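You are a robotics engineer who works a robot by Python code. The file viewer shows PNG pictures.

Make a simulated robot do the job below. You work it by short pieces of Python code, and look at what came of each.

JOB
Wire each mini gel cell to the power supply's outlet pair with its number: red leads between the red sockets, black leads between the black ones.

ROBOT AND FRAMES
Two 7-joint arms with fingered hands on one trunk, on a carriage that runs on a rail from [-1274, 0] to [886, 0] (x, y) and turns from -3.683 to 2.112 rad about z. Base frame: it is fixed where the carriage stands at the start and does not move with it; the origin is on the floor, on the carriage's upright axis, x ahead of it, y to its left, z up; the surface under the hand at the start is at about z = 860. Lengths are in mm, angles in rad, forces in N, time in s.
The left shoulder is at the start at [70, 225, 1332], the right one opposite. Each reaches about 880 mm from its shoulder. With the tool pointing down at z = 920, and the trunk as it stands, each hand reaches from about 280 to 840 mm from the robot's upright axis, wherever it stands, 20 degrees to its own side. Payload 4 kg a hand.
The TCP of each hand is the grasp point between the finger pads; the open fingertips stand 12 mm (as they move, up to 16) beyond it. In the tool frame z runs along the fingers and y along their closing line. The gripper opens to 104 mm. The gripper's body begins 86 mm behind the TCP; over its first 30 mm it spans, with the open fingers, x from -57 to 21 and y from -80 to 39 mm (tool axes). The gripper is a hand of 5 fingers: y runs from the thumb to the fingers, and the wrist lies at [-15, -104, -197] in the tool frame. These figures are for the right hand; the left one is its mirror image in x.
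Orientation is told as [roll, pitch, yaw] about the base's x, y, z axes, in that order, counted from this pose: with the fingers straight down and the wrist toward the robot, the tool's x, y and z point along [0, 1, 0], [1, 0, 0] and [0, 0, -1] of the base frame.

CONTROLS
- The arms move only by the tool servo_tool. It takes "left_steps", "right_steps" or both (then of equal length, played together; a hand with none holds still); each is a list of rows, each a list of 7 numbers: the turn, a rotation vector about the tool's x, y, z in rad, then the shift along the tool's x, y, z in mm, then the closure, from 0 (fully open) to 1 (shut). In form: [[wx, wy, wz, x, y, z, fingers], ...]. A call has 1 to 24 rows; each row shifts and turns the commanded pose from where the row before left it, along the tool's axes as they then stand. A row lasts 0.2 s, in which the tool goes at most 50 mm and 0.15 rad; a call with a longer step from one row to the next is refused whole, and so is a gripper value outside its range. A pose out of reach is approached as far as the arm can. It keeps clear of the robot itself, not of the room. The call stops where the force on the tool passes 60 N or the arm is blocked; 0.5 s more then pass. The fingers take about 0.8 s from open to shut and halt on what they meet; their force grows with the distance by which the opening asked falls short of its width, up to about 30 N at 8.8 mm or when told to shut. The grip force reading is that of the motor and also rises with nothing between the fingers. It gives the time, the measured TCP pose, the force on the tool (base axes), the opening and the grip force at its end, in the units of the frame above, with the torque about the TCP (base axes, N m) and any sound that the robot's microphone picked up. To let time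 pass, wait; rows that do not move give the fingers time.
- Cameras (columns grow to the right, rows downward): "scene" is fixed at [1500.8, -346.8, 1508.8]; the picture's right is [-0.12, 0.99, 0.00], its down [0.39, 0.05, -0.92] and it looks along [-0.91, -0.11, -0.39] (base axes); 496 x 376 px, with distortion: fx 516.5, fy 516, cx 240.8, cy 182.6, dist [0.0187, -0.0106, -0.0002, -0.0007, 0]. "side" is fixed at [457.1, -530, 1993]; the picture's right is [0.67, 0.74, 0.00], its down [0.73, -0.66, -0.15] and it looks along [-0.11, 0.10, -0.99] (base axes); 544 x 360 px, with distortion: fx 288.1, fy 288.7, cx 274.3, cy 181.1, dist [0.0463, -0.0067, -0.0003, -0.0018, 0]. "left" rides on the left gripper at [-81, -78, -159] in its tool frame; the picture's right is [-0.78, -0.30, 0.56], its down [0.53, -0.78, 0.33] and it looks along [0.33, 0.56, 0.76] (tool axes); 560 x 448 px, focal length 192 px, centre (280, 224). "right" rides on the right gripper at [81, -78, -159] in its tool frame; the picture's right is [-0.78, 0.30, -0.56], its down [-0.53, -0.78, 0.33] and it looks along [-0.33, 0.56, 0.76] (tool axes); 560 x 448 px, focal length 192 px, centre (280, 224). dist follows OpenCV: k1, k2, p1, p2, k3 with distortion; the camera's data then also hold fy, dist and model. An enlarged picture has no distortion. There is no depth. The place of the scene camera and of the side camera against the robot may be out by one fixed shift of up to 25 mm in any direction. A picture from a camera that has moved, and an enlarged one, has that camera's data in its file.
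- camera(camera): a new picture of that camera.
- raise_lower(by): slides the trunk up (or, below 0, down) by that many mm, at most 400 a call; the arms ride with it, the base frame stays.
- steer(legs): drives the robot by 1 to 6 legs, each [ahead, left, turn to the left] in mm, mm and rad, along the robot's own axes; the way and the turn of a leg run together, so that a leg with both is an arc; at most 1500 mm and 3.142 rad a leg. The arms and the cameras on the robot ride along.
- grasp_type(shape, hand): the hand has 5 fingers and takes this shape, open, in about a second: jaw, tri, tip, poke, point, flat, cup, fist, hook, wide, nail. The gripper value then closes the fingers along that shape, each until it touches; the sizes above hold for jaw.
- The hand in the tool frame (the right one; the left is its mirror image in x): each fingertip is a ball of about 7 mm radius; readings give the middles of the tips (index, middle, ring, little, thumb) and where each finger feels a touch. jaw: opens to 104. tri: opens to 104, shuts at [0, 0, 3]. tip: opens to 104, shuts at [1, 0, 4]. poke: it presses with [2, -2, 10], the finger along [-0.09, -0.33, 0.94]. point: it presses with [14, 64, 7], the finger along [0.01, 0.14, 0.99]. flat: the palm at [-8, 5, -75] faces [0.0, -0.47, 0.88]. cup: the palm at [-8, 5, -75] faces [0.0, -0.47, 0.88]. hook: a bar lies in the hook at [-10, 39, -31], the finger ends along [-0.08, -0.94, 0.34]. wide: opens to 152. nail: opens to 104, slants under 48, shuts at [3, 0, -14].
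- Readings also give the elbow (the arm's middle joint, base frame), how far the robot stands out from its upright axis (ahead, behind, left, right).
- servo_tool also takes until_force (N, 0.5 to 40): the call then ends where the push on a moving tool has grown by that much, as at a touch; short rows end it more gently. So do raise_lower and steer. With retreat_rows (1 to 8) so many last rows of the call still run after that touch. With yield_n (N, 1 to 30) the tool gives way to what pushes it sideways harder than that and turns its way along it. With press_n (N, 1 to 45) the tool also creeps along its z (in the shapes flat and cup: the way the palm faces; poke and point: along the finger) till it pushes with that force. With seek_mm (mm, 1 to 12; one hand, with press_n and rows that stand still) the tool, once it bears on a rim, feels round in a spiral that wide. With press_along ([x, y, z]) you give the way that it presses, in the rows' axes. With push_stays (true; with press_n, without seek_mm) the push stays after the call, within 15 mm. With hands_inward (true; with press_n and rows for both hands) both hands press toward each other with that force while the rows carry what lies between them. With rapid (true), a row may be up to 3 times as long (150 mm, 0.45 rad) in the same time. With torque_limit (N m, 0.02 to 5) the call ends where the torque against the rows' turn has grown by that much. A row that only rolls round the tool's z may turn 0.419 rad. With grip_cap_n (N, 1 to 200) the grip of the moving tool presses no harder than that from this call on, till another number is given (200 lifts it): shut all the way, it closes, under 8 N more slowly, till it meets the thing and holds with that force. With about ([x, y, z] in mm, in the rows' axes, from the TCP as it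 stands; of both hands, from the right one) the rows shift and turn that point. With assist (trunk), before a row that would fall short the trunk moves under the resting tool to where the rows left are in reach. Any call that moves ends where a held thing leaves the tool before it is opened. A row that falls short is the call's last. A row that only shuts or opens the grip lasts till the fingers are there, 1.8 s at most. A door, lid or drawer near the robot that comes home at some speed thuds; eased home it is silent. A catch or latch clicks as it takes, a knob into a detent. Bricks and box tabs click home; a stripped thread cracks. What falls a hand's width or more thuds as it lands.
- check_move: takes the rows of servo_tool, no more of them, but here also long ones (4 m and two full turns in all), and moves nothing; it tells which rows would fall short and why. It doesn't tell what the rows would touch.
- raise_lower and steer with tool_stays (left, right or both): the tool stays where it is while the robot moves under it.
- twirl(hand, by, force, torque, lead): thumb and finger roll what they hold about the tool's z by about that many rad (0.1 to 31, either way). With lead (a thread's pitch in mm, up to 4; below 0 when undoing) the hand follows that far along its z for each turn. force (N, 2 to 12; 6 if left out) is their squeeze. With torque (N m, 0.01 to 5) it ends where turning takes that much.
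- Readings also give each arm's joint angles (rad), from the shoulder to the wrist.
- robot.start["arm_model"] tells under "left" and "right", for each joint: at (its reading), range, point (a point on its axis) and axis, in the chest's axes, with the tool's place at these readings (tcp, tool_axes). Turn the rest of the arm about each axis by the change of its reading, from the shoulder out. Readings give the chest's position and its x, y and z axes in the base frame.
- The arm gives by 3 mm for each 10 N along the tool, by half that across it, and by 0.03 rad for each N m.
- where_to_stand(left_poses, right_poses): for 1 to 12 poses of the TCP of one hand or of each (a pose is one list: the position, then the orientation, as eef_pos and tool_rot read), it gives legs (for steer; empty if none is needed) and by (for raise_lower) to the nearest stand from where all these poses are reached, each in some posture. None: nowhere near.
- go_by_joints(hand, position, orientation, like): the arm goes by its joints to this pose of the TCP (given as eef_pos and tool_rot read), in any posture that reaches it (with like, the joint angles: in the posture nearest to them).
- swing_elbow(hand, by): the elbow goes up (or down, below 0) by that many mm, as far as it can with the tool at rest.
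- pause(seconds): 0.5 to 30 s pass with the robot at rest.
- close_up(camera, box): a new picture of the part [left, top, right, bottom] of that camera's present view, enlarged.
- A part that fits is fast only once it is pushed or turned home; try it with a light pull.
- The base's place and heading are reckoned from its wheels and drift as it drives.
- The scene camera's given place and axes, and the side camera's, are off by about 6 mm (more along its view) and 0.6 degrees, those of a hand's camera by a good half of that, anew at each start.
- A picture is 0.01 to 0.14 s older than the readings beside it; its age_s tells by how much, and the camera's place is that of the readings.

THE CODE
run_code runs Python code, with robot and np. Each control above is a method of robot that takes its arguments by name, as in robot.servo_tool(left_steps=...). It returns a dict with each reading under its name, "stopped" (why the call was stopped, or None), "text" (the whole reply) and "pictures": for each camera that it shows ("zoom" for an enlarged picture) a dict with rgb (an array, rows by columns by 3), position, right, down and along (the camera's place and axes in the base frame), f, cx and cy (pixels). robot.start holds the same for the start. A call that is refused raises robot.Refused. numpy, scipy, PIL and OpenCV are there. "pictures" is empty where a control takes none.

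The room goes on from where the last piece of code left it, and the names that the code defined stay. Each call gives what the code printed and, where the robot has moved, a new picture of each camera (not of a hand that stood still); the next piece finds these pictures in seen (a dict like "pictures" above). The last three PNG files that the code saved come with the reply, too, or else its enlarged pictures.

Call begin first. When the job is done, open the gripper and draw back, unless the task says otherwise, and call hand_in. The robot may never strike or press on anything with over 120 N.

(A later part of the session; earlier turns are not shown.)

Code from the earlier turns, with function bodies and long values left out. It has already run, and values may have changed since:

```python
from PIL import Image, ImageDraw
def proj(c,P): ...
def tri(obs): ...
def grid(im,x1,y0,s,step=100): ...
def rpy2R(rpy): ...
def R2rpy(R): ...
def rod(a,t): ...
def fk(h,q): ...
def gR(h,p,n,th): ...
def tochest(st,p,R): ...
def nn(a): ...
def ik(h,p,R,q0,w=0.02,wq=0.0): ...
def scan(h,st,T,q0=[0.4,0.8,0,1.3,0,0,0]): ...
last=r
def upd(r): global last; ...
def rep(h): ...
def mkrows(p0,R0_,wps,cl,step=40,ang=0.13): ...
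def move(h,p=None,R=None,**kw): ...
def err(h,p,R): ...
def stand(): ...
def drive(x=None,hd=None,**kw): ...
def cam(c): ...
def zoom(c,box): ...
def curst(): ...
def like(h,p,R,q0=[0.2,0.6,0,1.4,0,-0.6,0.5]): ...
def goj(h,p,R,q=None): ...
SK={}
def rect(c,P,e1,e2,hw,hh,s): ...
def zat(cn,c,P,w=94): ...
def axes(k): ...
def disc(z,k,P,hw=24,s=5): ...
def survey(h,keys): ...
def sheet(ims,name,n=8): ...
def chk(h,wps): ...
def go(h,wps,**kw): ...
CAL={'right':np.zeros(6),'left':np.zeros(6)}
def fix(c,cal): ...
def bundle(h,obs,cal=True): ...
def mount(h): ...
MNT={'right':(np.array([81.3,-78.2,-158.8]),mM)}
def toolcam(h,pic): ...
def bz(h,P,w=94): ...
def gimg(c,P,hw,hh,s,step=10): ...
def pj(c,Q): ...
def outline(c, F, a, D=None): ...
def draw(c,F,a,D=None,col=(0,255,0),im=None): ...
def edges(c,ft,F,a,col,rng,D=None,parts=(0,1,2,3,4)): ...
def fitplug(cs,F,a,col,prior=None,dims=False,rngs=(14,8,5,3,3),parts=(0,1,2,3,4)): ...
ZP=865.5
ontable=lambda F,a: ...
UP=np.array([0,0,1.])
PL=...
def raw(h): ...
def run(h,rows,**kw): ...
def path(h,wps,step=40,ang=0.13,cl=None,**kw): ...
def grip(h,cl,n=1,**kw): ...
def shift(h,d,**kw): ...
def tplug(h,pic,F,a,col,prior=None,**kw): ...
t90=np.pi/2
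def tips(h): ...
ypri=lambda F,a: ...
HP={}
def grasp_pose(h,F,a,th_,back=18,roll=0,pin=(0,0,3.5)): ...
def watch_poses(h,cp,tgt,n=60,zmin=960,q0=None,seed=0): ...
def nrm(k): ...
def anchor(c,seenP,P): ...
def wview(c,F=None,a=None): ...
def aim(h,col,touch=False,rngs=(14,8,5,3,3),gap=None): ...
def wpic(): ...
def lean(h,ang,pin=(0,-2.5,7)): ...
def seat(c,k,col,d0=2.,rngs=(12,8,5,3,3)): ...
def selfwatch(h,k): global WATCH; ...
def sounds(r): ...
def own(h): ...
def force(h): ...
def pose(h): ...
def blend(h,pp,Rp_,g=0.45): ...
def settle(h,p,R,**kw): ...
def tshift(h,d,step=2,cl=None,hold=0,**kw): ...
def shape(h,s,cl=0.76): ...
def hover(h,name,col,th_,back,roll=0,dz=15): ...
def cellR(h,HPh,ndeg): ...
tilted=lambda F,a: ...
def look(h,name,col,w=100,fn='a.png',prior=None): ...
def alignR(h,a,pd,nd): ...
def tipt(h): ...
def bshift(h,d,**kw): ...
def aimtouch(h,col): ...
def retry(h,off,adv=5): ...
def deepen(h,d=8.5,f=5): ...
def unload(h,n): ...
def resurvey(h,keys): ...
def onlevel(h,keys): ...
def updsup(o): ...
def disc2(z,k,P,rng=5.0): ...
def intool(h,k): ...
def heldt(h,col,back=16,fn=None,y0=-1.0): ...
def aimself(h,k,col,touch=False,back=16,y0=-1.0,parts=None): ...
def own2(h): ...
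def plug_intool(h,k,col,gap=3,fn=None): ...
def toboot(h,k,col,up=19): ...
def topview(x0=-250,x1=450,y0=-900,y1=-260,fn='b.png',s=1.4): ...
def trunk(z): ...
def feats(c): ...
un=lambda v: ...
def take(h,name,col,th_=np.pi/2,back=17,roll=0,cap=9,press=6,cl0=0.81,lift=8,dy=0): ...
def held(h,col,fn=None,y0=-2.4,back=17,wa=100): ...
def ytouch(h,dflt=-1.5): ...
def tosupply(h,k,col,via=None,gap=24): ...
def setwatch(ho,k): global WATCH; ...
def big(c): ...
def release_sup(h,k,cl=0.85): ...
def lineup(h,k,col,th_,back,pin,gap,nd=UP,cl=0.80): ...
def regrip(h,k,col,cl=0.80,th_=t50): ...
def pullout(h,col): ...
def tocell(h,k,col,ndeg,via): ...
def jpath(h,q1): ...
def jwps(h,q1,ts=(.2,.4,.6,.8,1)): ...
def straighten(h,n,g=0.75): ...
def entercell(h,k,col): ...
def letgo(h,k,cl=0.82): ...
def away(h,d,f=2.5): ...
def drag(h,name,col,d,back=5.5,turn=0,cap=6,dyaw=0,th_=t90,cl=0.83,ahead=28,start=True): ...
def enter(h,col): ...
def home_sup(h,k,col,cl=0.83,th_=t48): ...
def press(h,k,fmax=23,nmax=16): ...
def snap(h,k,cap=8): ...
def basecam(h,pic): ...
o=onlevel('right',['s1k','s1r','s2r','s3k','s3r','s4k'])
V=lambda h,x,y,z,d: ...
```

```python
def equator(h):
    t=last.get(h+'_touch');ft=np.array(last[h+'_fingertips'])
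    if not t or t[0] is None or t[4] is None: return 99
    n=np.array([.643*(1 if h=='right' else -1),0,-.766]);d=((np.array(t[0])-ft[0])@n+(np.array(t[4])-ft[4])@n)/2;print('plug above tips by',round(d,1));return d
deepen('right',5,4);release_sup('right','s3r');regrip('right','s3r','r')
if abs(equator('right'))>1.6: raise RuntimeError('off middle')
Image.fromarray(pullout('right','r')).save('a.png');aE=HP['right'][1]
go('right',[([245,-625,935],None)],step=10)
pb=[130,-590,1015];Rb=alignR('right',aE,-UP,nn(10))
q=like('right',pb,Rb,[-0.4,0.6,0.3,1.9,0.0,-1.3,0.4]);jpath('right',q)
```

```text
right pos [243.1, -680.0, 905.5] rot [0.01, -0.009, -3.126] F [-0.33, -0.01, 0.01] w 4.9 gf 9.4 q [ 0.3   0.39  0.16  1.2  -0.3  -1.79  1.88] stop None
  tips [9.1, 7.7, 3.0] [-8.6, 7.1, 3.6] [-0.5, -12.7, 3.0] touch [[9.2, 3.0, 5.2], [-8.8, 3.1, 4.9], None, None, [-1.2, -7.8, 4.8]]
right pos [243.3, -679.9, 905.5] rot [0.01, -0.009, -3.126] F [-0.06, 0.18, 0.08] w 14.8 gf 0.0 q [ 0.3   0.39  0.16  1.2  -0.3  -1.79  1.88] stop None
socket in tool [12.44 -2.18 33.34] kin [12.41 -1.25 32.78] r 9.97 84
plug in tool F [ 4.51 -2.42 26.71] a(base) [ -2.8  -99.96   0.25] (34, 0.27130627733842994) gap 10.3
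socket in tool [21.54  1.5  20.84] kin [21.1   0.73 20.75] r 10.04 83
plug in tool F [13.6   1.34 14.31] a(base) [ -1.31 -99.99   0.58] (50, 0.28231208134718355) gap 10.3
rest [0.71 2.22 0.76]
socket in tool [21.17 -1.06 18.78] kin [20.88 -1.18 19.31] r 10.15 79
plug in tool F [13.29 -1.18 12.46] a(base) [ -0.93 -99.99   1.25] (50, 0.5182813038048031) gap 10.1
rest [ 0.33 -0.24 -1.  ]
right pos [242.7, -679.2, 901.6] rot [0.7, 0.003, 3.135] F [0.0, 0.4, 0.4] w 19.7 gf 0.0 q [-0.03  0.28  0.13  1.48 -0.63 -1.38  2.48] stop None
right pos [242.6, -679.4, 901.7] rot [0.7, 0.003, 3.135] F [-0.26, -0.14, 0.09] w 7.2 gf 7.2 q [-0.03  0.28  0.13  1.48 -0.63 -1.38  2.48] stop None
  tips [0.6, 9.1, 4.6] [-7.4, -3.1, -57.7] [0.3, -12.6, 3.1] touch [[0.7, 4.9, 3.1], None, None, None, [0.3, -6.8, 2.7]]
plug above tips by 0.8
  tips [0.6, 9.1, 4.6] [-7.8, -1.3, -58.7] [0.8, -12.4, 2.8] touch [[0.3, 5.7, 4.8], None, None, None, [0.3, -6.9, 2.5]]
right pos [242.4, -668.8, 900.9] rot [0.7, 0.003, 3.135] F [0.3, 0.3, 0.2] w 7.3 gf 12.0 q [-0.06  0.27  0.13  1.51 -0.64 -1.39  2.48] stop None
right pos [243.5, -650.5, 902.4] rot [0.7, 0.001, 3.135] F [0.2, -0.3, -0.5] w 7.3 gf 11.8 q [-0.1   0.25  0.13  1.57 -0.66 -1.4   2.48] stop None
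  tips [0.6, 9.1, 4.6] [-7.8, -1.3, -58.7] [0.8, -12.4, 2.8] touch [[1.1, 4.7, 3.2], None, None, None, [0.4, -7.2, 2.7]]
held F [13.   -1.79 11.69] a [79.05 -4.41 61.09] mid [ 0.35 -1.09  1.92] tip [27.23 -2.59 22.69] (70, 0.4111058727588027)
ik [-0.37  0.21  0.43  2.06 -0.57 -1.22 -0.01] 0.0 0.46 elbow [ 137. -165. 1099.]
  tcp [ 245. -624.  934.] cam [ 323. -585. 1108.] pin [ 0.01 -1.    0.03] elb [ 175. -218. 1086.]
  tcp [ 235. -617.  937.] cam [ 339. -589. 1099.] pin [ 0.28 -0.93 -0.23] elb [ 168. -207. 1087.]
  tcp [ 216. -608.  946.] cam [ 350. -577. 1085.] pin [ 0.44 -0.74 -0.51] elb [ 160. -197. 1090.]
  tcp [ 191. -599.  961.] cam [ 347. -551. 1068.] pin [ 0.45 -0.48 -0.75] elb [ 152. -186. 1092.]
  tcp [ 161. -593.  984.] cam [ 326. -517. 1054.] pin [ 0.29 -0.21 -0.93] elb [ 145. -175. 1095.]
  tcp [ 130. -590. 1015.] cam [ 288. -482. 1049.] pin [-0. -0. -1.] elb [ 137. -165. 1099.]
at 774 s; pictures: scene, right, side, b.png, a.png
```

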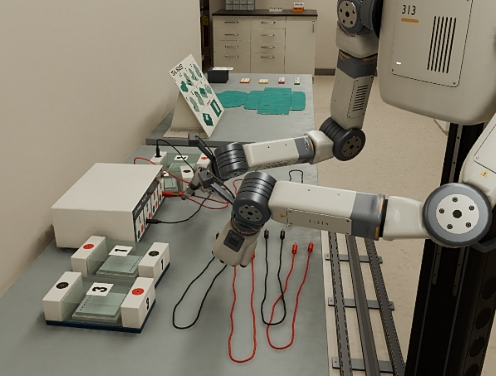

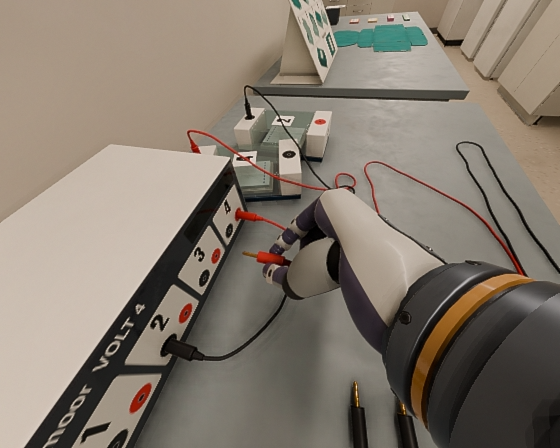

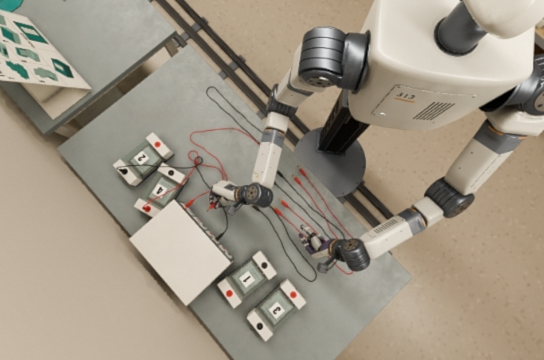

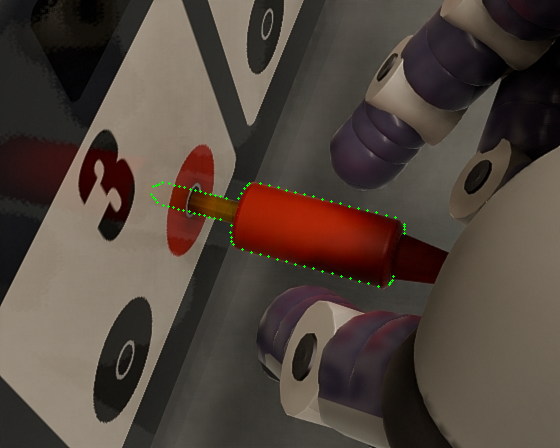

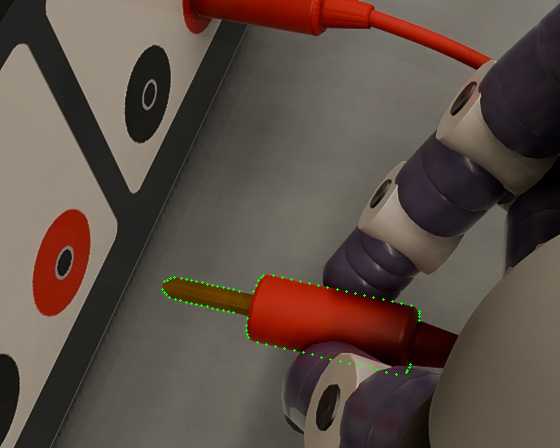

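```python
print(q)
print(pose('right'))
print(HP)
```

```text
ray (c, u, v)
onz (c, u, v, z)
onplane (c, u, v, p0, n)
proj (c, P)
tri (obs)
ortho (c, z, x0, x1, y0, y1, s=1.0)
grid (im, x1, y0, s, step=100)
least_squares (fun, x0, jac='2-point', bounds=(-inf, inf), method='trf', ftol=1e-08, xtol=1e-08, gtol=1e-08, x_scale=None, loss='linear', f_scale=1.0, diff_step=None, tr_solver=None, tr_options=None, jac_sparsity=None, max_nfev=None, verbose=0, args=(), kwargs=None, callback=None, workers=None)
rpy2R (rpy)
R2rpy (R)
rod (a, t)
fk (h, q)
ik (h, p, R, q0, w=0.02, wq=0.0)
gR (h, p, n, th)
tochest (st, p, R)
nn (a)
scan (h, st, T, q0=[0.4, 0.8, 0, 1.3, 0, 0, 0])
upd (r)
pose (h)
rep (h)
mkrows (p0, R0_, wps, cl, step=40, ang=0.13)
path (h, wps, step=40, ang=0.13, cl=None, **kw)
move (h, p=None, R=None, **kw)
err (h, p, R)
grip (h, cl, n=1, **kw)
stand ()
drive (x=None, hd=None, **kw)
cam (c)
zoom (c, box)
curst ()
like (h, p, R, q0=[0.2, 0.6, 0, 1.4, 0, -0.6, 0.5])
goj (h, p, R, q=None)
rect (c, P, e1, e2, hw, hh, s)
zat (cn, c, P, w=94)
axes (k)
disc (z, k, P, hw=24, s=5)
survey (h, keys)
sheet (ims, name, n=8)
chk (h, wps)
go (h, wps, **kw)
fix (c, cal)
bundle (h, obs, cal=True)
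mount (h)
toolcam (h, pic)
basecam (h, pic)
bz (h, P, w=94)
gimg (c, P, hw, hh, s, step=10)
minimize (fun, x0, args=(), method=None, jac=None, hess=None, hessp=None, bounds=None, constraints=(), tol=None, callback=None, options=None)
map_coordinates (input, coordinates, output=None, order=3, mode='constant', cval=0.0, prefilter=True)
pj (c, Q)
outline (c, F, a, D=None)
draw (c, F, a, D=None, col=(0, 255, 0), im=None)
feats (c)
edges (c, ft, F, a, col, rng, D=None, parts=(0, 1, 2, 3, 4))
fitplug (cs, F, a, col, prior=None, dims=False, rngs=(14, 8, 5, 3, 3), parts=(0, 1, 2, 3, 4))
ontable (F, a)
grasp_pose (h, F, a, th_, back=18, roll=0, pin=(0, 0, 3.5))
look (h, name, col, w=100, fn='a.png', prior=None)
raw (h)
blend (h, pp, Rp_, g=0.45)
run (h, rows, **kw)
shift (h, d, **kw)
tplug (h, pic, F, a, col, prior=None, **kw)
tips (h)
ypri (F, a)
held (h, col, fn=None, y0=-2.4, back=17, wa=100)
watch_poses (h, cp, tgt, n=60, zmin=960, q0=None, seed=0)
nrm (k)
anchor (c, seenP, P)
setwatch (ho, k)
wpic ()
wview (c, F=None, a=None)
aim (h, col, touch=False, rngs=(14, 8, 5, 3, 3), gap=None)
disc2 (z, k, P, rng=5.0)
lean (h, ang, pin=(0, -2.5, 7))
seat (c, k, col, d0=2.0, rngs=(12, 8, 5, 3, 3))
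selfwatch (h, k)
sounds (r)
own (h)
force (h)
settle (h, p, R, **kw)
intool (h, k)
plug_intool (h, k, col, gap=3, fn=None)
tshift (h, d, step=2, cl=None, hold=0, **kw)
shape (h, s, cl=0.76)
hover (h, name, col, th_, back, roll=0, dz=15)
take (h, name, col, th_=1.5707963267948966, back=17, roll=0, cap=9, press=6, cl0=0.81, lift=8, dy=0)
heldt (h, col, back=16, fn=None, y0=-1.0)
cellR (h, HPh, ndeg)
tipt (h)
tilted (F, a)
alignR (h, a, pd, nd)
bshift (h, d, **kw)
tosupply (h, k, col, via=None, gap=24)
enter (h, col)
aimtouch (h, col)
retry (h, off, adv=5)
deepen (h, d=8.5, f=5)
unload (h, n)
release_sup (h, k, cl=0.85)
lineup (h, k, col, th_, back, pin, gap, nd=array([0., 0., 1.]), cl=0.8)
resurvey (h, keys)
onlevel (h, keys)
updsup (o)
aimself (h, k, col, touch=False, back=16, y0=-1.0, parts=None)
entercell (h, k, col)
own2 (h)
toboot (h, k, col, up=19)
snap (h, k, cap=8)
letgo (h, k, cl=0.82)
topview (x0=-250, x1=450, y0=-900, y1=-260, fn='b.png', s=1.4)
trunk (z)
un (v)
ytouch (h, dflt=-1.5)
big (c)
regrip (h, k, col, cl=0.8, th_=np.float64(0.8726646259971648))
pullout (h, col)
jpath (h, q1)
jwps (h, q1, ts=(0.2, 0.4, 0.6, 0.8, 1))
straighten (h, n, g=0.75)
away (h, d, f=2.5)
drag (h, name, col, d, back=5.5, turn=0, cap=6, dyaw=0, th_=1.5707963267948966, cl=0.83, ahead=28, start=True)
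home_sup (h, k, col, cl=0.83, th_=np.float64(0.8377580409572782))
press (h, k, fmax=23, nmax=16)
V (h, x, y, z, d)
equator (h)
[-0.37  0.21  0.43  2.06 -0.57 -1.22 -0.01]
(array([ 245.  , -625.09,  934.96]), array([[-0.01, -1.  , -0.  ],
       [-0.76,  0.01, -0.64],
       [ 0.64, -0.  , -0.76]]))
{'right': (array([13.  , -1.79, 11.69]), array([ 0.78, -0.02,  0.62]))}
at 774 s; pictures: none, as the robot has not moved
```

```python
h='right';col='r'
jpath(h,q)
go(h,jwps(h,q),step=12,ang=0.07);rep(h);tips(h)
topview()
Image.fromarray(heldt(h,col,y0=ytouch(h,-1))).save('a.png')
```

```text
tcp [ 245. -624.  934.] cam [ 323. -585. 1108.] pin [ 0.01 -1.    0.03] elb [ 175. -218. 1086.]
  tcp [ 235. -617.  937.] cam [ 339. -589. 1099.] pin [ 0.28 -0.93 -0.23] elb [ 168. -207. 1087.]
  tcp [ 216. -608.  946.] cam [ 350. -577. 1085.] pin [ 0.44 -0.74 -0.51] elb [ 160. -197. 1090.]
  tcp [ 191. -599.  961.] cam [ 347. -551. 1068.] pin [ 0.45 -0.48 -0.75] elb [ 152. -186. 1092.]
  tcp [ 161. -593.  984.] cam [ 326. -517. 1054.] pin [ 0.29 -0.21 -0.93] elb [ 145. -175. 1095.]
  tcp [ 130. -590. 1015.] cam [ 288. -482. 1049.] pin [-0. -0. -1.] elb [ 137. -165. 1099.]
right pos [129.9, -591.1, 1014.1] rot [-0.9, -0.021, -1.393] F [0.4, -0.3, 0.4] w 7.3 gf 11.5 q [-0.53  1.13 -0.15  2.05 -0.16 -1.59  0.92] stop None
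  tips [0.6, 9.1, 4.6] [-7.8, -1.3, -58.7] [1.5, -12.0, 3.1] touch [[1.4, 4.2, 4.0], None, None, None, [-0.1, -6.6, 3.4]]
held F [13.39 -1.62 11.32] a [81.32 -2.95 58.13] mid [ 0.38 -1.15  2.02] tip [28.02 -2.15 21.78] (68, 0.6565242713332146)
at 783 s; pictures: scene, right, side, b.png, a.png
```

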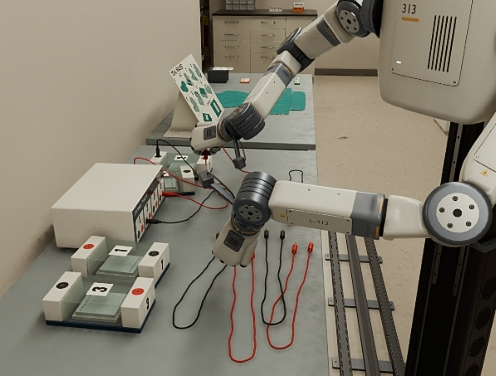

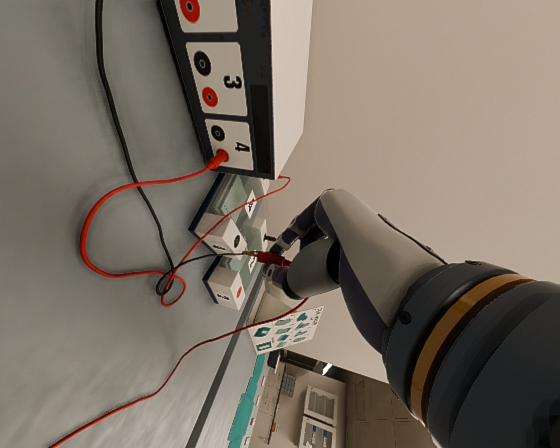

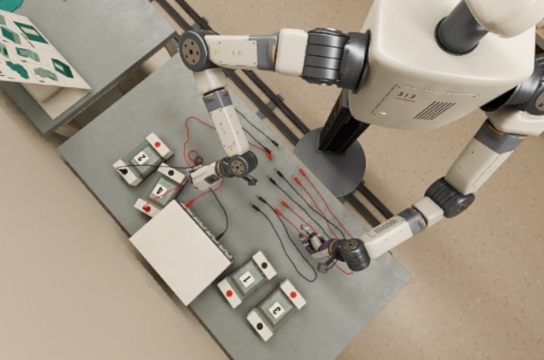

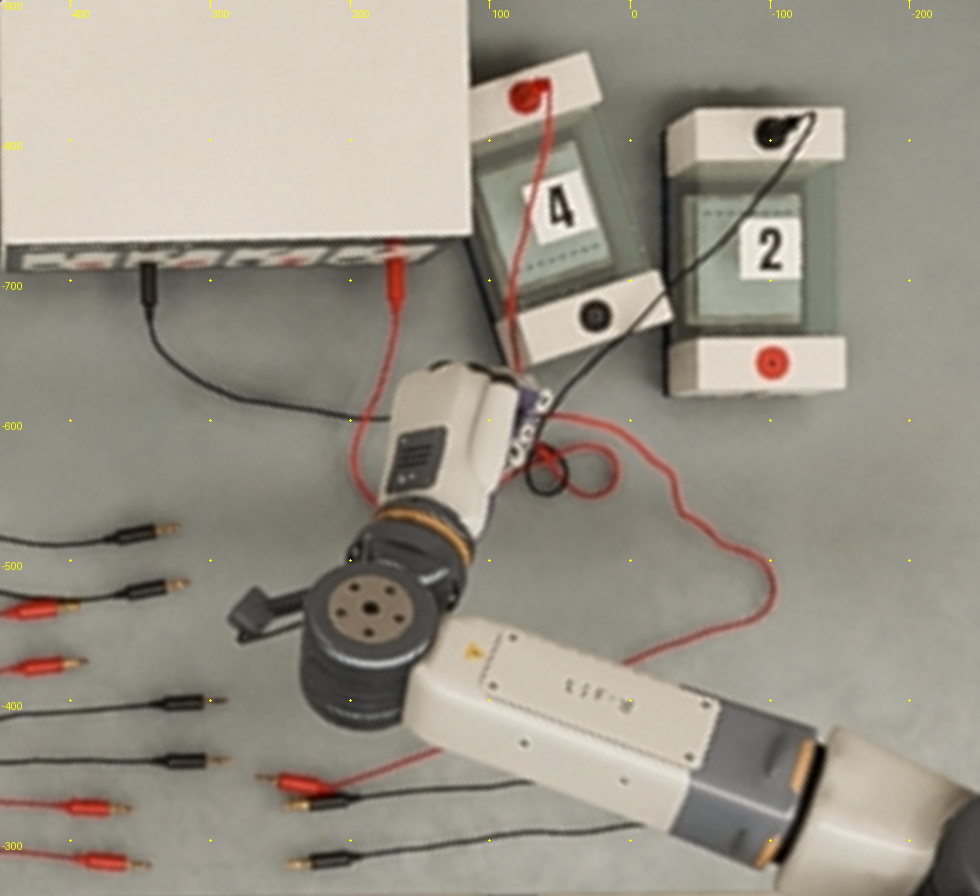

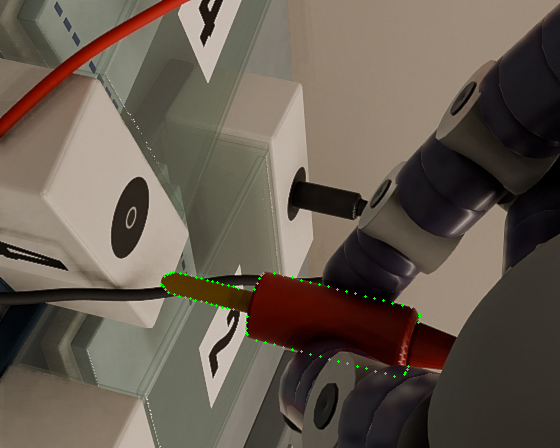

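```python
aE=HP[h][1]
for nd in (45,60):
    Rk=alignR(h,aE,-UP,nn(nd));pc=SK['c2r']+[0,0,25]-Rk@tipt(h);print(nd,pc);like(h,pc,Rk,last['right_joint angles'])
trunk(1360)
im=tocell(h,'c2r','r',45,[([0,-580,1012],alignR(h,aE,-UP,nn(35)))])
Image.fromarray(im).save('a.png')
```

```text
45 [ -74.2  -632.12  979.94]
ik [-0.13  1.64 -1.43  1.52 -0.91 -1.03  2.09] 0.0 0.91 elbow [  -1. -410. 1419.]
60 [ -74.32 -631.67  979.94]
ik [-0.19  1.61 -1.47  1.38 -1.24 -1.1   2.28] 0.0 0.72 elbow [  -3. -408. 1409.]
trunk [396.1, -0.3, 1360.2] None
every row is in reach
right pos [-73.7, -632.2, 979.8] rot [-0.948, -0.037, -0.785] F [-0.7, 0.0, 0.2] w 6.2 gf 12.1 q [-1.1   0.65  0.82  1.67  0.27 -0.12 -0.23] stop None
  tips [2.1, 9.6, 3.6] [-7.8, -1.3, -58.7] [-0.4, -12.7, 3.1] touch [[2.1, 5.5, 4.0], None, None, None, [1.6, -7.3, 3.2]]
held F [13.9  -2.29 11.69] a [82.95 -9.18 55.09] mid [ 0.62 -0.83  2.87] tip [28.83 -3.95 21.6 ] (69, 0.39814920117211305)
at 789 s; pictures: scene, right, side, a.png
```

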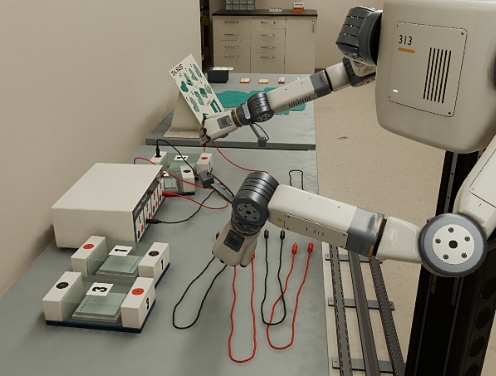

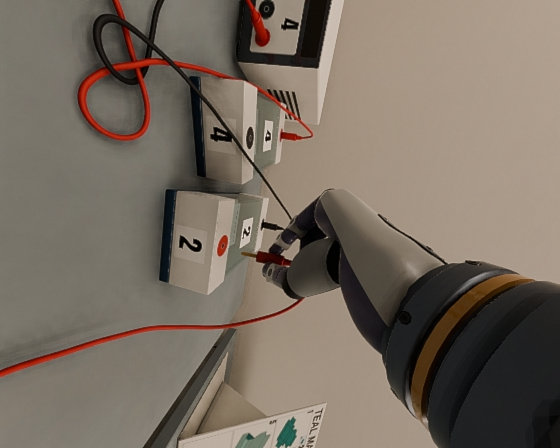

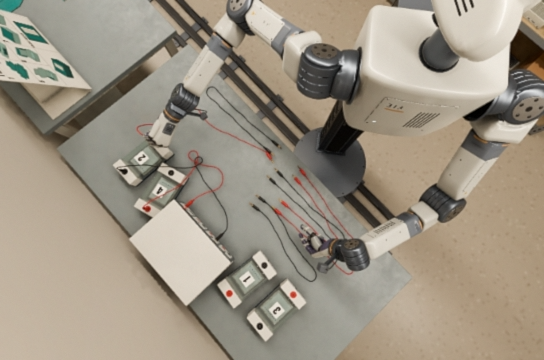

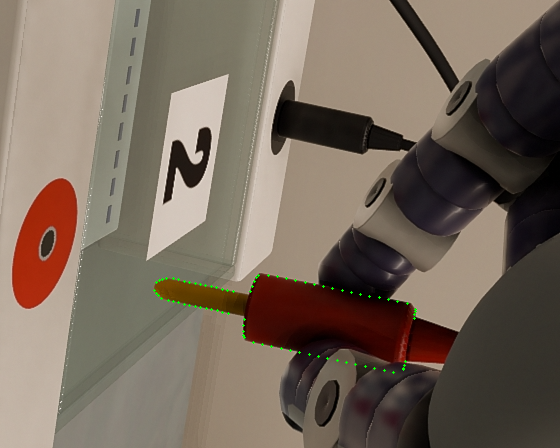

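```python
r,off=entercell(h,'c2r','r');tips(h)
```

```text
straightened [-2.86 -0.73  0.  ]
tip-socket [-1.91  2.53 22.36] kin [-0.8   1.13 23.41] a [ -0.41   1.69 -99.98] (69, 0.41365953748180256) disc 12.17 90
tip-socket [ 1.75 -1.83  5.47] kin [ 2.8  -2.53  6.96] a [  3.18   0.03 -99.95] (68, 0.36273024570442614) disc 12.17 90
tip-socket [0.01 0.41 5.28] kin [ 1.27 -0.01  7.04] a [  3.03  -0.4  -99.95] (68, 0.4353121825009477) disc 12.25 90
right pos [-74.1, -631.4, 951.3] rot [-0.977, -0.076, -0.784] F [-0.5, 0.2, 0.9] w 5.5 gf 12.3 q [-0.98  0.59  0.77  1.59  0.21 -0.04 -0.28] stop stopped in row 15 (right hand): the force on the tool changed by as much as was asked; the commanded pose now lies on the row's line, as far along as the tool got
tip depth by reading 4.7
tip-socket [ 8.83 23.18  0.2 ] kin [ 1.82  0.41 -3.28] a [  3.84  -0.63 -99.92] (47, 0.4884957787092479) disc 12.35 85
  tips [1.0, 9.3, 3.8] [-7.8, -1.3, -58.7] [-0.1, -11.4, 3.4] touch [[1.0, 4.7, 4.0], None, None, None, [-0.1, -6.8, 2.7]]
at 796 s; pictures: scene, right, side, a.png
```

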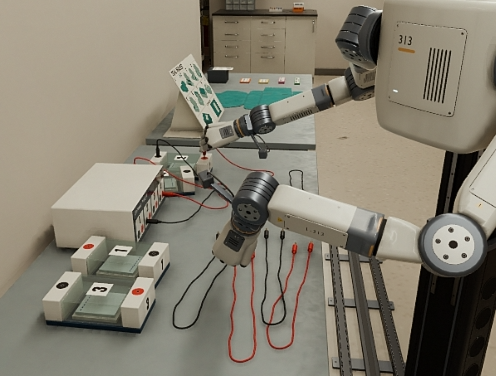

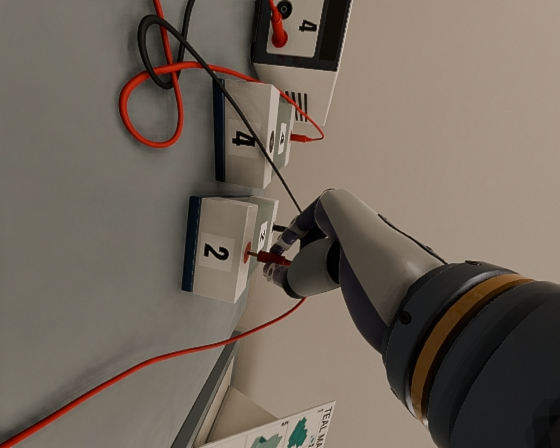

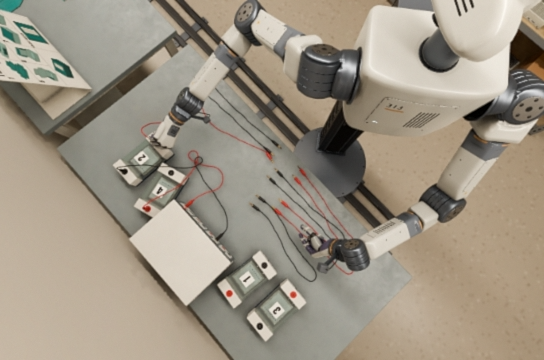

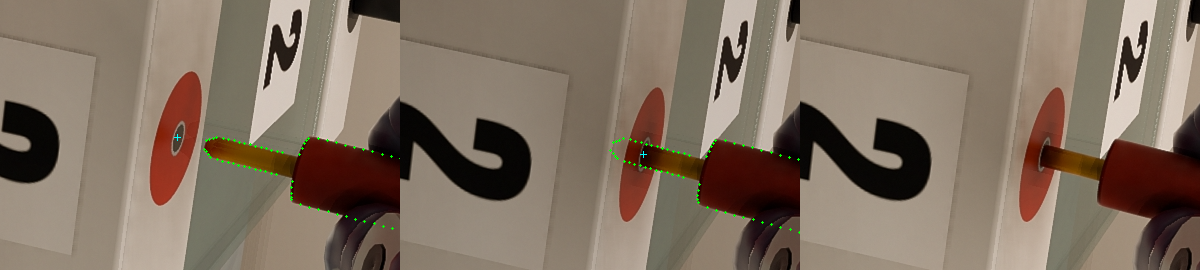

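```python
k='c2r'
bshift(h,[0,0,-5],step=1,until_force=3.5);rep(h);tips(h)
ok=toboot(h,k,col);print(ok)
if ok: ok=snap(h,k)
```

```text
right pos [-74.1, -630.8, 948.9] rot [-0.977, -0.076, -0.784] F [1.1, 0.5, -1.0] w 5.5 gf 12.0 q [-0.98  0.59  0.77  1.58  0.21 -0.03 -0.28] stop stopped in row 5 (right hand): the force on the tool changed by as much as was asked; the commanded pose now lies on the row's line, as far along as the tool got
  tips [1.0, 9.3, 3.8] [-7.8, -1.3, -58.7] [-0.1, -11.4, 3.4] touch [[0.8, 5.1, 3.5], None, None, None, [0.3, -6.2, 3.7]]
socket in tool [37.65 -1.79 27.76] kin [39.09 -3.28 28.63] r 12.18 85
plug in tool F [29.12 -1.71 22.38] a(base) [  3.99  -1.92 -99.9 ] (50, 0.6337912215997404) gap 10.1
to boot [-2.01  0.52  0.21]
socket in tool [40.8  -1.77 27.23] kin [41.42 -4.45 28.32] r 12.23 85
plug in tool F [32.29 -1.68 21.93] a(base) [  4.18  -1.83 -99.9 ] (50, 0.6097154376885939) gap 10.0
to boot [ 1.12  0.58 -0.18]
socket in tool [39.11 -2.1  27.64] kin [40.11 -4.12 28.4 ] r 12.23 85
plug in tool F [30.6  -1.96 22.5 ] a(base) [  4.73  -0.52 -99.89] (50, 0.6446991443812911) gap 9.9
to boot [-0.82  0.5   0.82]
right pos [-74.7, -631.9, 968.6] rot [-0.977, -0.076, -0.783] F [0.1, -0.2, -0.5] w 20.9 gf 0.0 q [-1.03  0.6   0.8   1.63  0.23 -0.07 -0.26] stop None
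True
right pos [-74.4, -631.6, 968.3] rot [-0.977, -0.076, -0.783] F [0.43, 0.36, 0.41] w 0.0 gf 8.0 q [-1.03  0.6   0.8   1.63  0.23 -0.07 -0.26] stop None
  tips [1.9, 3.3, 4.3] [-8.8, -2.8, -53.7] [-0.8, -3.8, 3.7] touch None
  F [0.8  2.96 1.96] ht 47.0 None []
  F [1.18 3.21 5.59] ht 45.8 None []
  F [0.76 2.97 9.46] ht 44.9 None []
  F [ 0.14  1.64 12.26] ht 44.6 ([3.3, 2.3, 4.8], None) []
  F [ 1.01  1.18 11.91] ht 41.7 ([3.4, 1.8, 4.2], None) []
  F [ 1.33  3.36 10.85] ht 40.5 ([3.2, 1.4, 4.5], None) []
  F [ 1.17  2.87 11.36] ht 40.8 ([3.7, 3.0, 5.3], None) []
  F [ 1.19  2.05 12.96] ht 38.4 ([2.7, 2.6, 6.1], None) []
  F [0.99 0.88 8.93] ht 35.4 ([2.5, 2.9, 5.8], None) ['heard: snap']
  tips [1.6, 4.2, 4.5] [-9.1, -1.6, -59.0] [-3.0, -2.5, 3.0] touch [[2.5, 2.9, 5.8], None, None, None, None]
SNAP
at 815 s; pictures: scene, right, side, b.png, a.png
```

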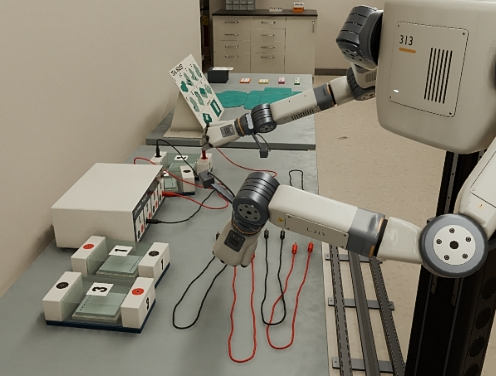

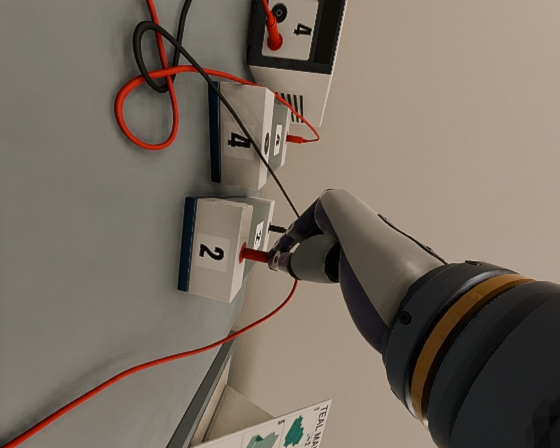

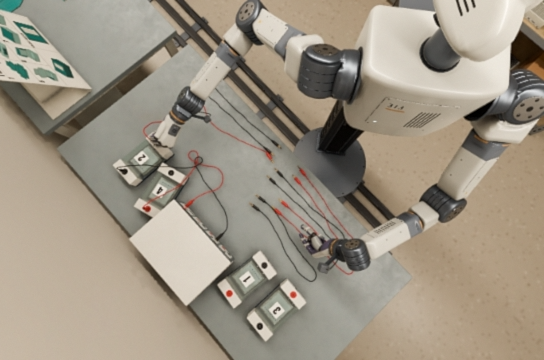

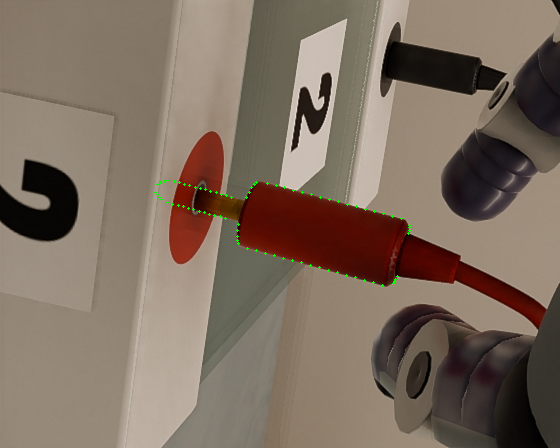

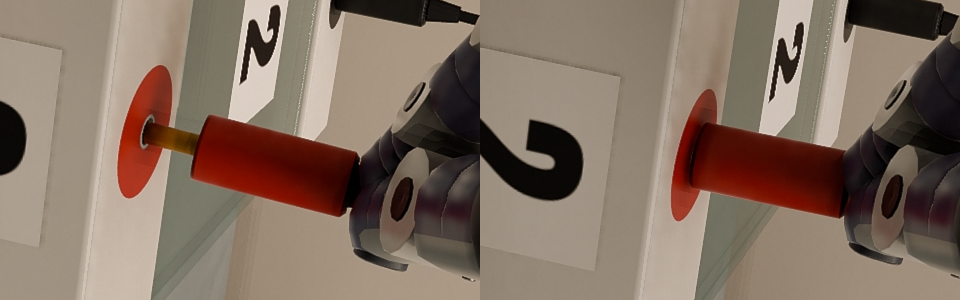

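```python
letgo(h,k)
n45=np.array(nn(45))
away(h,n45*20+[0,0,8]);away(h,n45*30+[0,0,25]);rep(h)
Image.fromarray(own2(h)).save('a.png')
```

```text
right pos [-71.8, -628.1, 957.2] rot [-0.981, -0.082, -0.781] F [0.15, 0.64, -0.15] w 20.3 gf 0.1 q [-0.99  0.58  0.78  1.61  0.2  -0.04 -0.27] stop None
  tips [0.3, 17.6, 3.6] [-9.4, -3.4, -47.3] [-0.6, -18.1, 2.1] touch None
right pos [-36.2, -591.2, 984.5] rot [-0.977, -0.075, -0.784] F [0.3, -0.8, -0.1] w 20.3 gf 0.1 q [-1.07  0.46  0.83  1.85  0.18 -0.16 -0.28] stop None
at 822 s; pictures: scene, right, side, a.png
```

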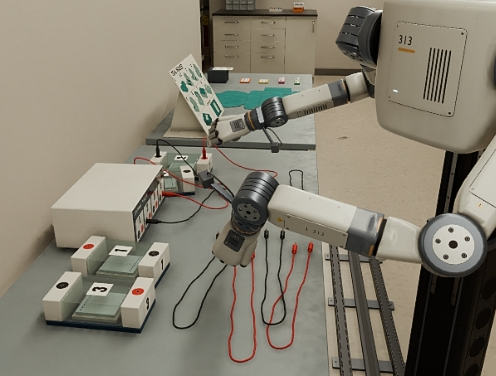

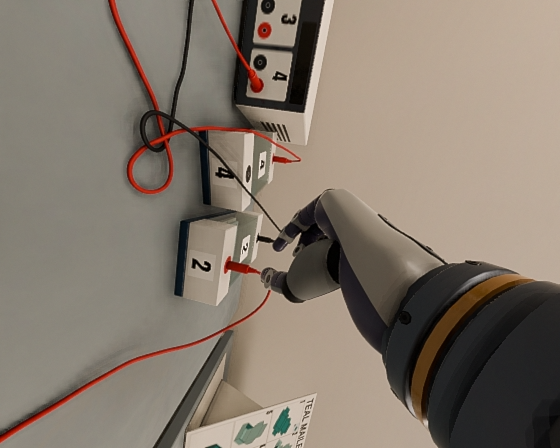

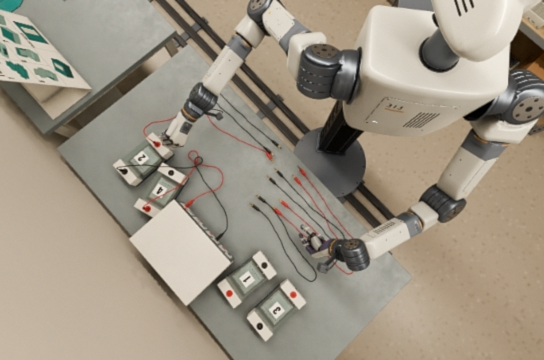

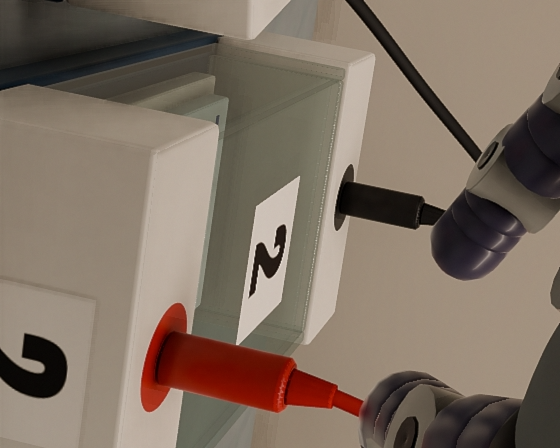

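```python
away(h,[30,30,40]);trunk(1412)
pb,Rb=V(h,215,-420,975,0)
q=like(h,pb,Rb);jpath(h,q)
print(chk(h,jwps(h,q))['text'][:300])
```

```text
trunk [395.7, -0.7, 1409.7] None
ik [-0.87  0.02  0.51  2.41  0.15 -1.01  0.42] 0.001 0.1 elbow [  96.  -12. 1176.]
  tcp [  -8. -562. 1025.] cam [  61. -380. 1040.] pin [ 0.04 -0.01 -1.  ] elb [  -1.  -68. 1237.]
  tcp [  31. -534.  999.] cam [ 116. -366. 1045.] pin [ 0.23  0.07 -0.97] elb [  16.  -54. 1223.]
  tcp [  74. -506.  980.] cam [ 169. -355. 1058.] pin [ 0.42  0.11 -0.9 ] elb [  34.  -42. 1210.]
  tcp [ 120. -477.  970.] cam [ 217. -348. 1079.] pin [ 0.59  0.12 -0.8 ] elb [  53.  -31. 1198.]
  tcp [ 168. -448.  968.] cam [ 260. -344. 1104.] pin [ 0.73  0.09 -0.67] elb [  74.  -21. 1187.]
  tcp [ 215. -420.  975.] cam [ 296. -342. 1134.] pin [ 0.84  0.04 -0.54] elb [  96.  -12. 1176.]
every row is in reach
right fingertips at the last pose, as now bent (base frame): [[215.0, -437.0, 972.0], [206.0, -416.0, 1023.0], [190.0, -413.0, 1031.0], [179.0, -412.0, 1038.0], [215.0, -402.0, 973.0]]
at 827 s; pictures: scene, right, side
```

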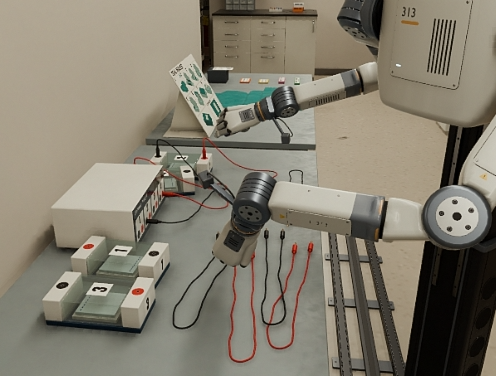

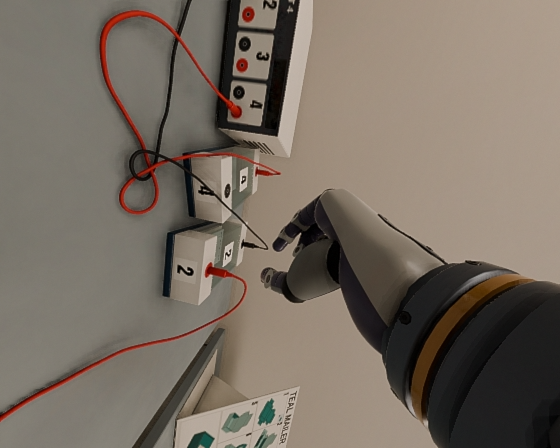

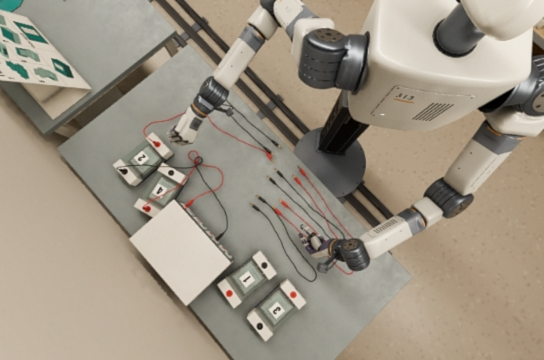

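```python
pb,Rb=V(h,215,-400,945,0)
q=like(h,pb,Rb)
go(h,jwps(h,q),step=25,ang=0.1);rep(h)
shape(h,'tri',0.8)
c=bz(h,np.array([235,-335,865.5]),150)
Image.fromarray(c['rgb']).save('a.png')
gimg(c,np.array([225,-325,865.5]),70,60,6).save('b.png')
```

```text
ik [-0.93  0.02  0.43  2.35  0.06 -0.88  0.5 ] 0.001 0.17 elbow [  88.    0. 1193.]
right pos [216.1, -401.5, 944.9] rot [0.005, -0.005, -1.569] F [-0.5, -0.8, 0.6] w 20.3 gf 0.0 q [-0.91 -0.02  0.45  2.34  0.09 -0.87  0.45] stop None
at 834 s; pictures: scene, right, side, a.png, b.png
```

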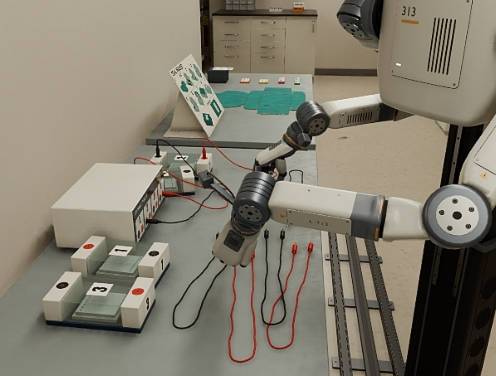

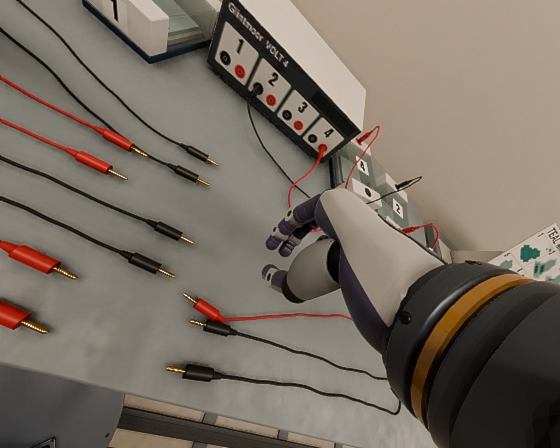

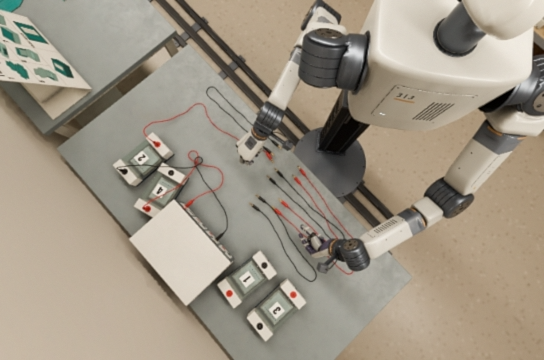

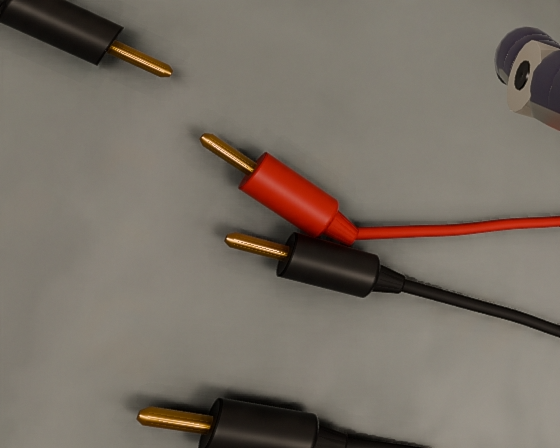

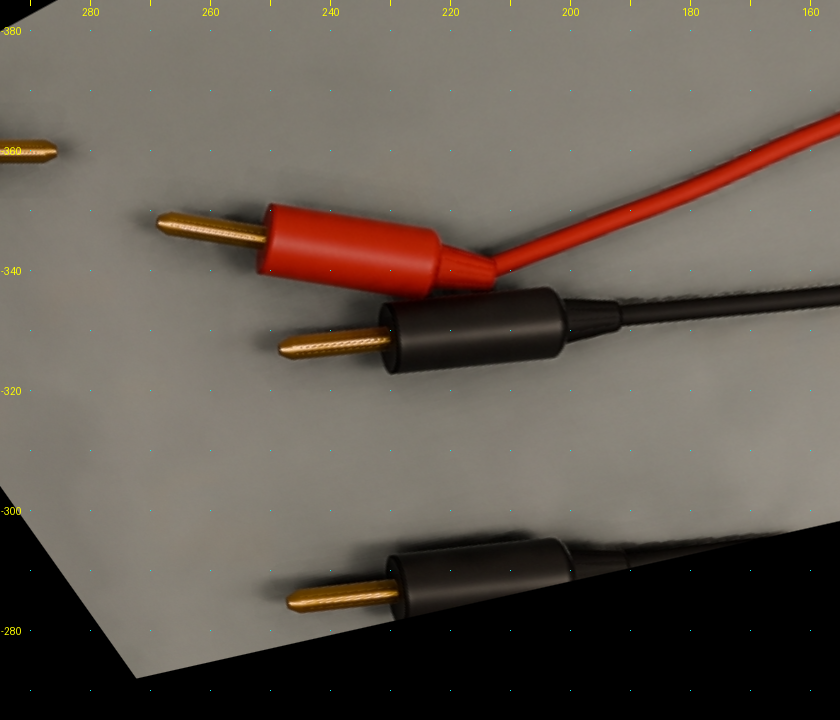

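```python
PL['G2']=(np.array([251,-345.3,ZP]),un([1,-.14,0]));PL['H1']=(np.array([230.3,-328.7,ZP]),un([1,.1,0]))
i1=look(h,'G2','r');i2=look(h,'H1','k');sheet([i1,i2],'a.png',2)
print(last['right_fingertips'],last['right_gripper_width'])
pg,Rg=grasp_pose(h,*PL['G2'],t90,back=8,pin=(0,-0.7,3.5))
print(pg,chk(h,[(pg+[20,0,50],Rg),(pg,Rg),(pg+[0,-30,0],Rg)])['text'])
pg2,Rg2=grasp_pose(h,*PL['H2'],t90,back=17,pin=(0,-0.7,3.5))
print(pg2,chk(h,[(pg2+[0,0,45],Rg2),(pg2,Rg2)])['text'])
```

```text
G2 [ 250.95 -345.23  865.5 ] [ 98.73 -15.89  -0.08] (81, 0.10849263411600538)
H1 [ 230.63 -328.59  865.5 ] [99.51  9.92  0.  ] (82, 0.4244204621523249)
[[8.0, 14.6, 4.2], [-9.4, 15.9, 3.0], [-25.2, -6.9, -55.4], [-36.4, -9.4, -62.6], [0.4, -16.0, 2.5]] 19.0
[ 242.94 -344.65  869.  ] every row is in reach
right fingertips at the last pose, as now bent (base frame): [[248.0, -390.0, 866.0], [231.0, -388.0, 867.0], [219.0, -363.0, 926.0], [209.0, -359.0, 933.0], [245.0, -358.0, 867.0]]
[ 210.65 -287.89  869.  ] right hand would fall short: row 1 (row 1: the arm would meet the robot's body; short by 15.0 mm and 0.017 rad; another posture of the arm reaches the last pose; with assist the robot looks for a place from which the rows are in reach)
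right fingertips at the last pose, as now bent (base frame): [[220.0, -301.0, 866.0], [203.0, -304.0, 867.0], [185.0, -282.0, 925.0], [174.0, -282.0, 932.0], [209.0, -271.0, 866.0]]
at 834 s; pictures: scene, side, a.png
```

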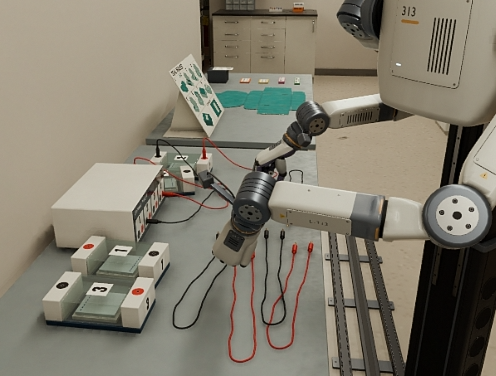

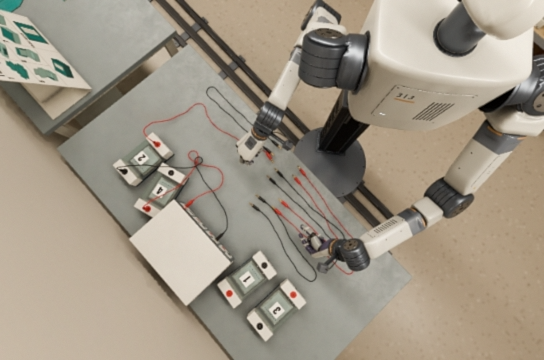

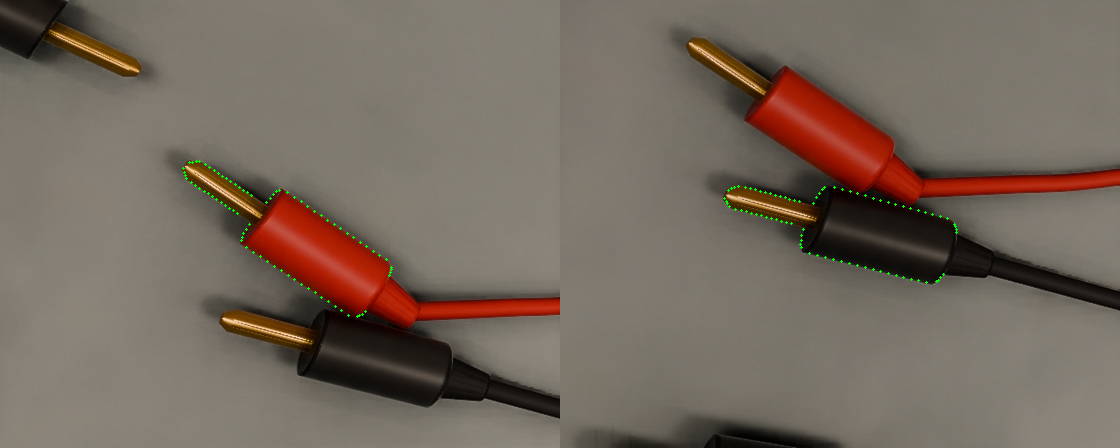

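```python
F,a=PL['G2'];pg,Rg=grasp_pose(h,F,a,t90,back=10,pin=(0,-0.7,3.5))
go(h,[(pg+a*24+[0,0,30],Rg)],step=20,cl=0.84)
settle(h,pg+a*24+[0,0,5],Rg,step=4,until_force=3);rep(h);tips(h);ims=[own(h)]
r=move(h,pg+[0,0,4],Rg,step=2,until_force=2.5);rep(h);tips(h);ims.append(own(h))
sheet([i[100:448,50:510] for i in ims],'b.png',2)
```

```text
right pos [264.8, -347.5, 874.6] rot [0.0, 0.003, -1.727] F [0.6, 0.7, -0.4] w 18.5 gf 0.0 q [-0.93  0.08  0.04  2.17 -0.52 -0.88  1.15] stop None
  tips [8.0, 14.6, 4.2] [-8.8, 15.1, 4.7] [0.4, -16.0, 2.5] touch None
right pos [240.2, -343.3, 873.5] rot [0.004, -0.007, -1.727] F [0.4, 0.7, -0.1] w 18.5 gf 0.1 q [-0.99  0.22  0.02  2.17 -0.55 -0.88  1.32] stop None
  tips [8.0, 14.6, 4.2] [-8.8, 15.1, 4.7] [0.4, -16.0, 2.5] touch None
at 840 s; pictures: scene, right, side, b.png
```

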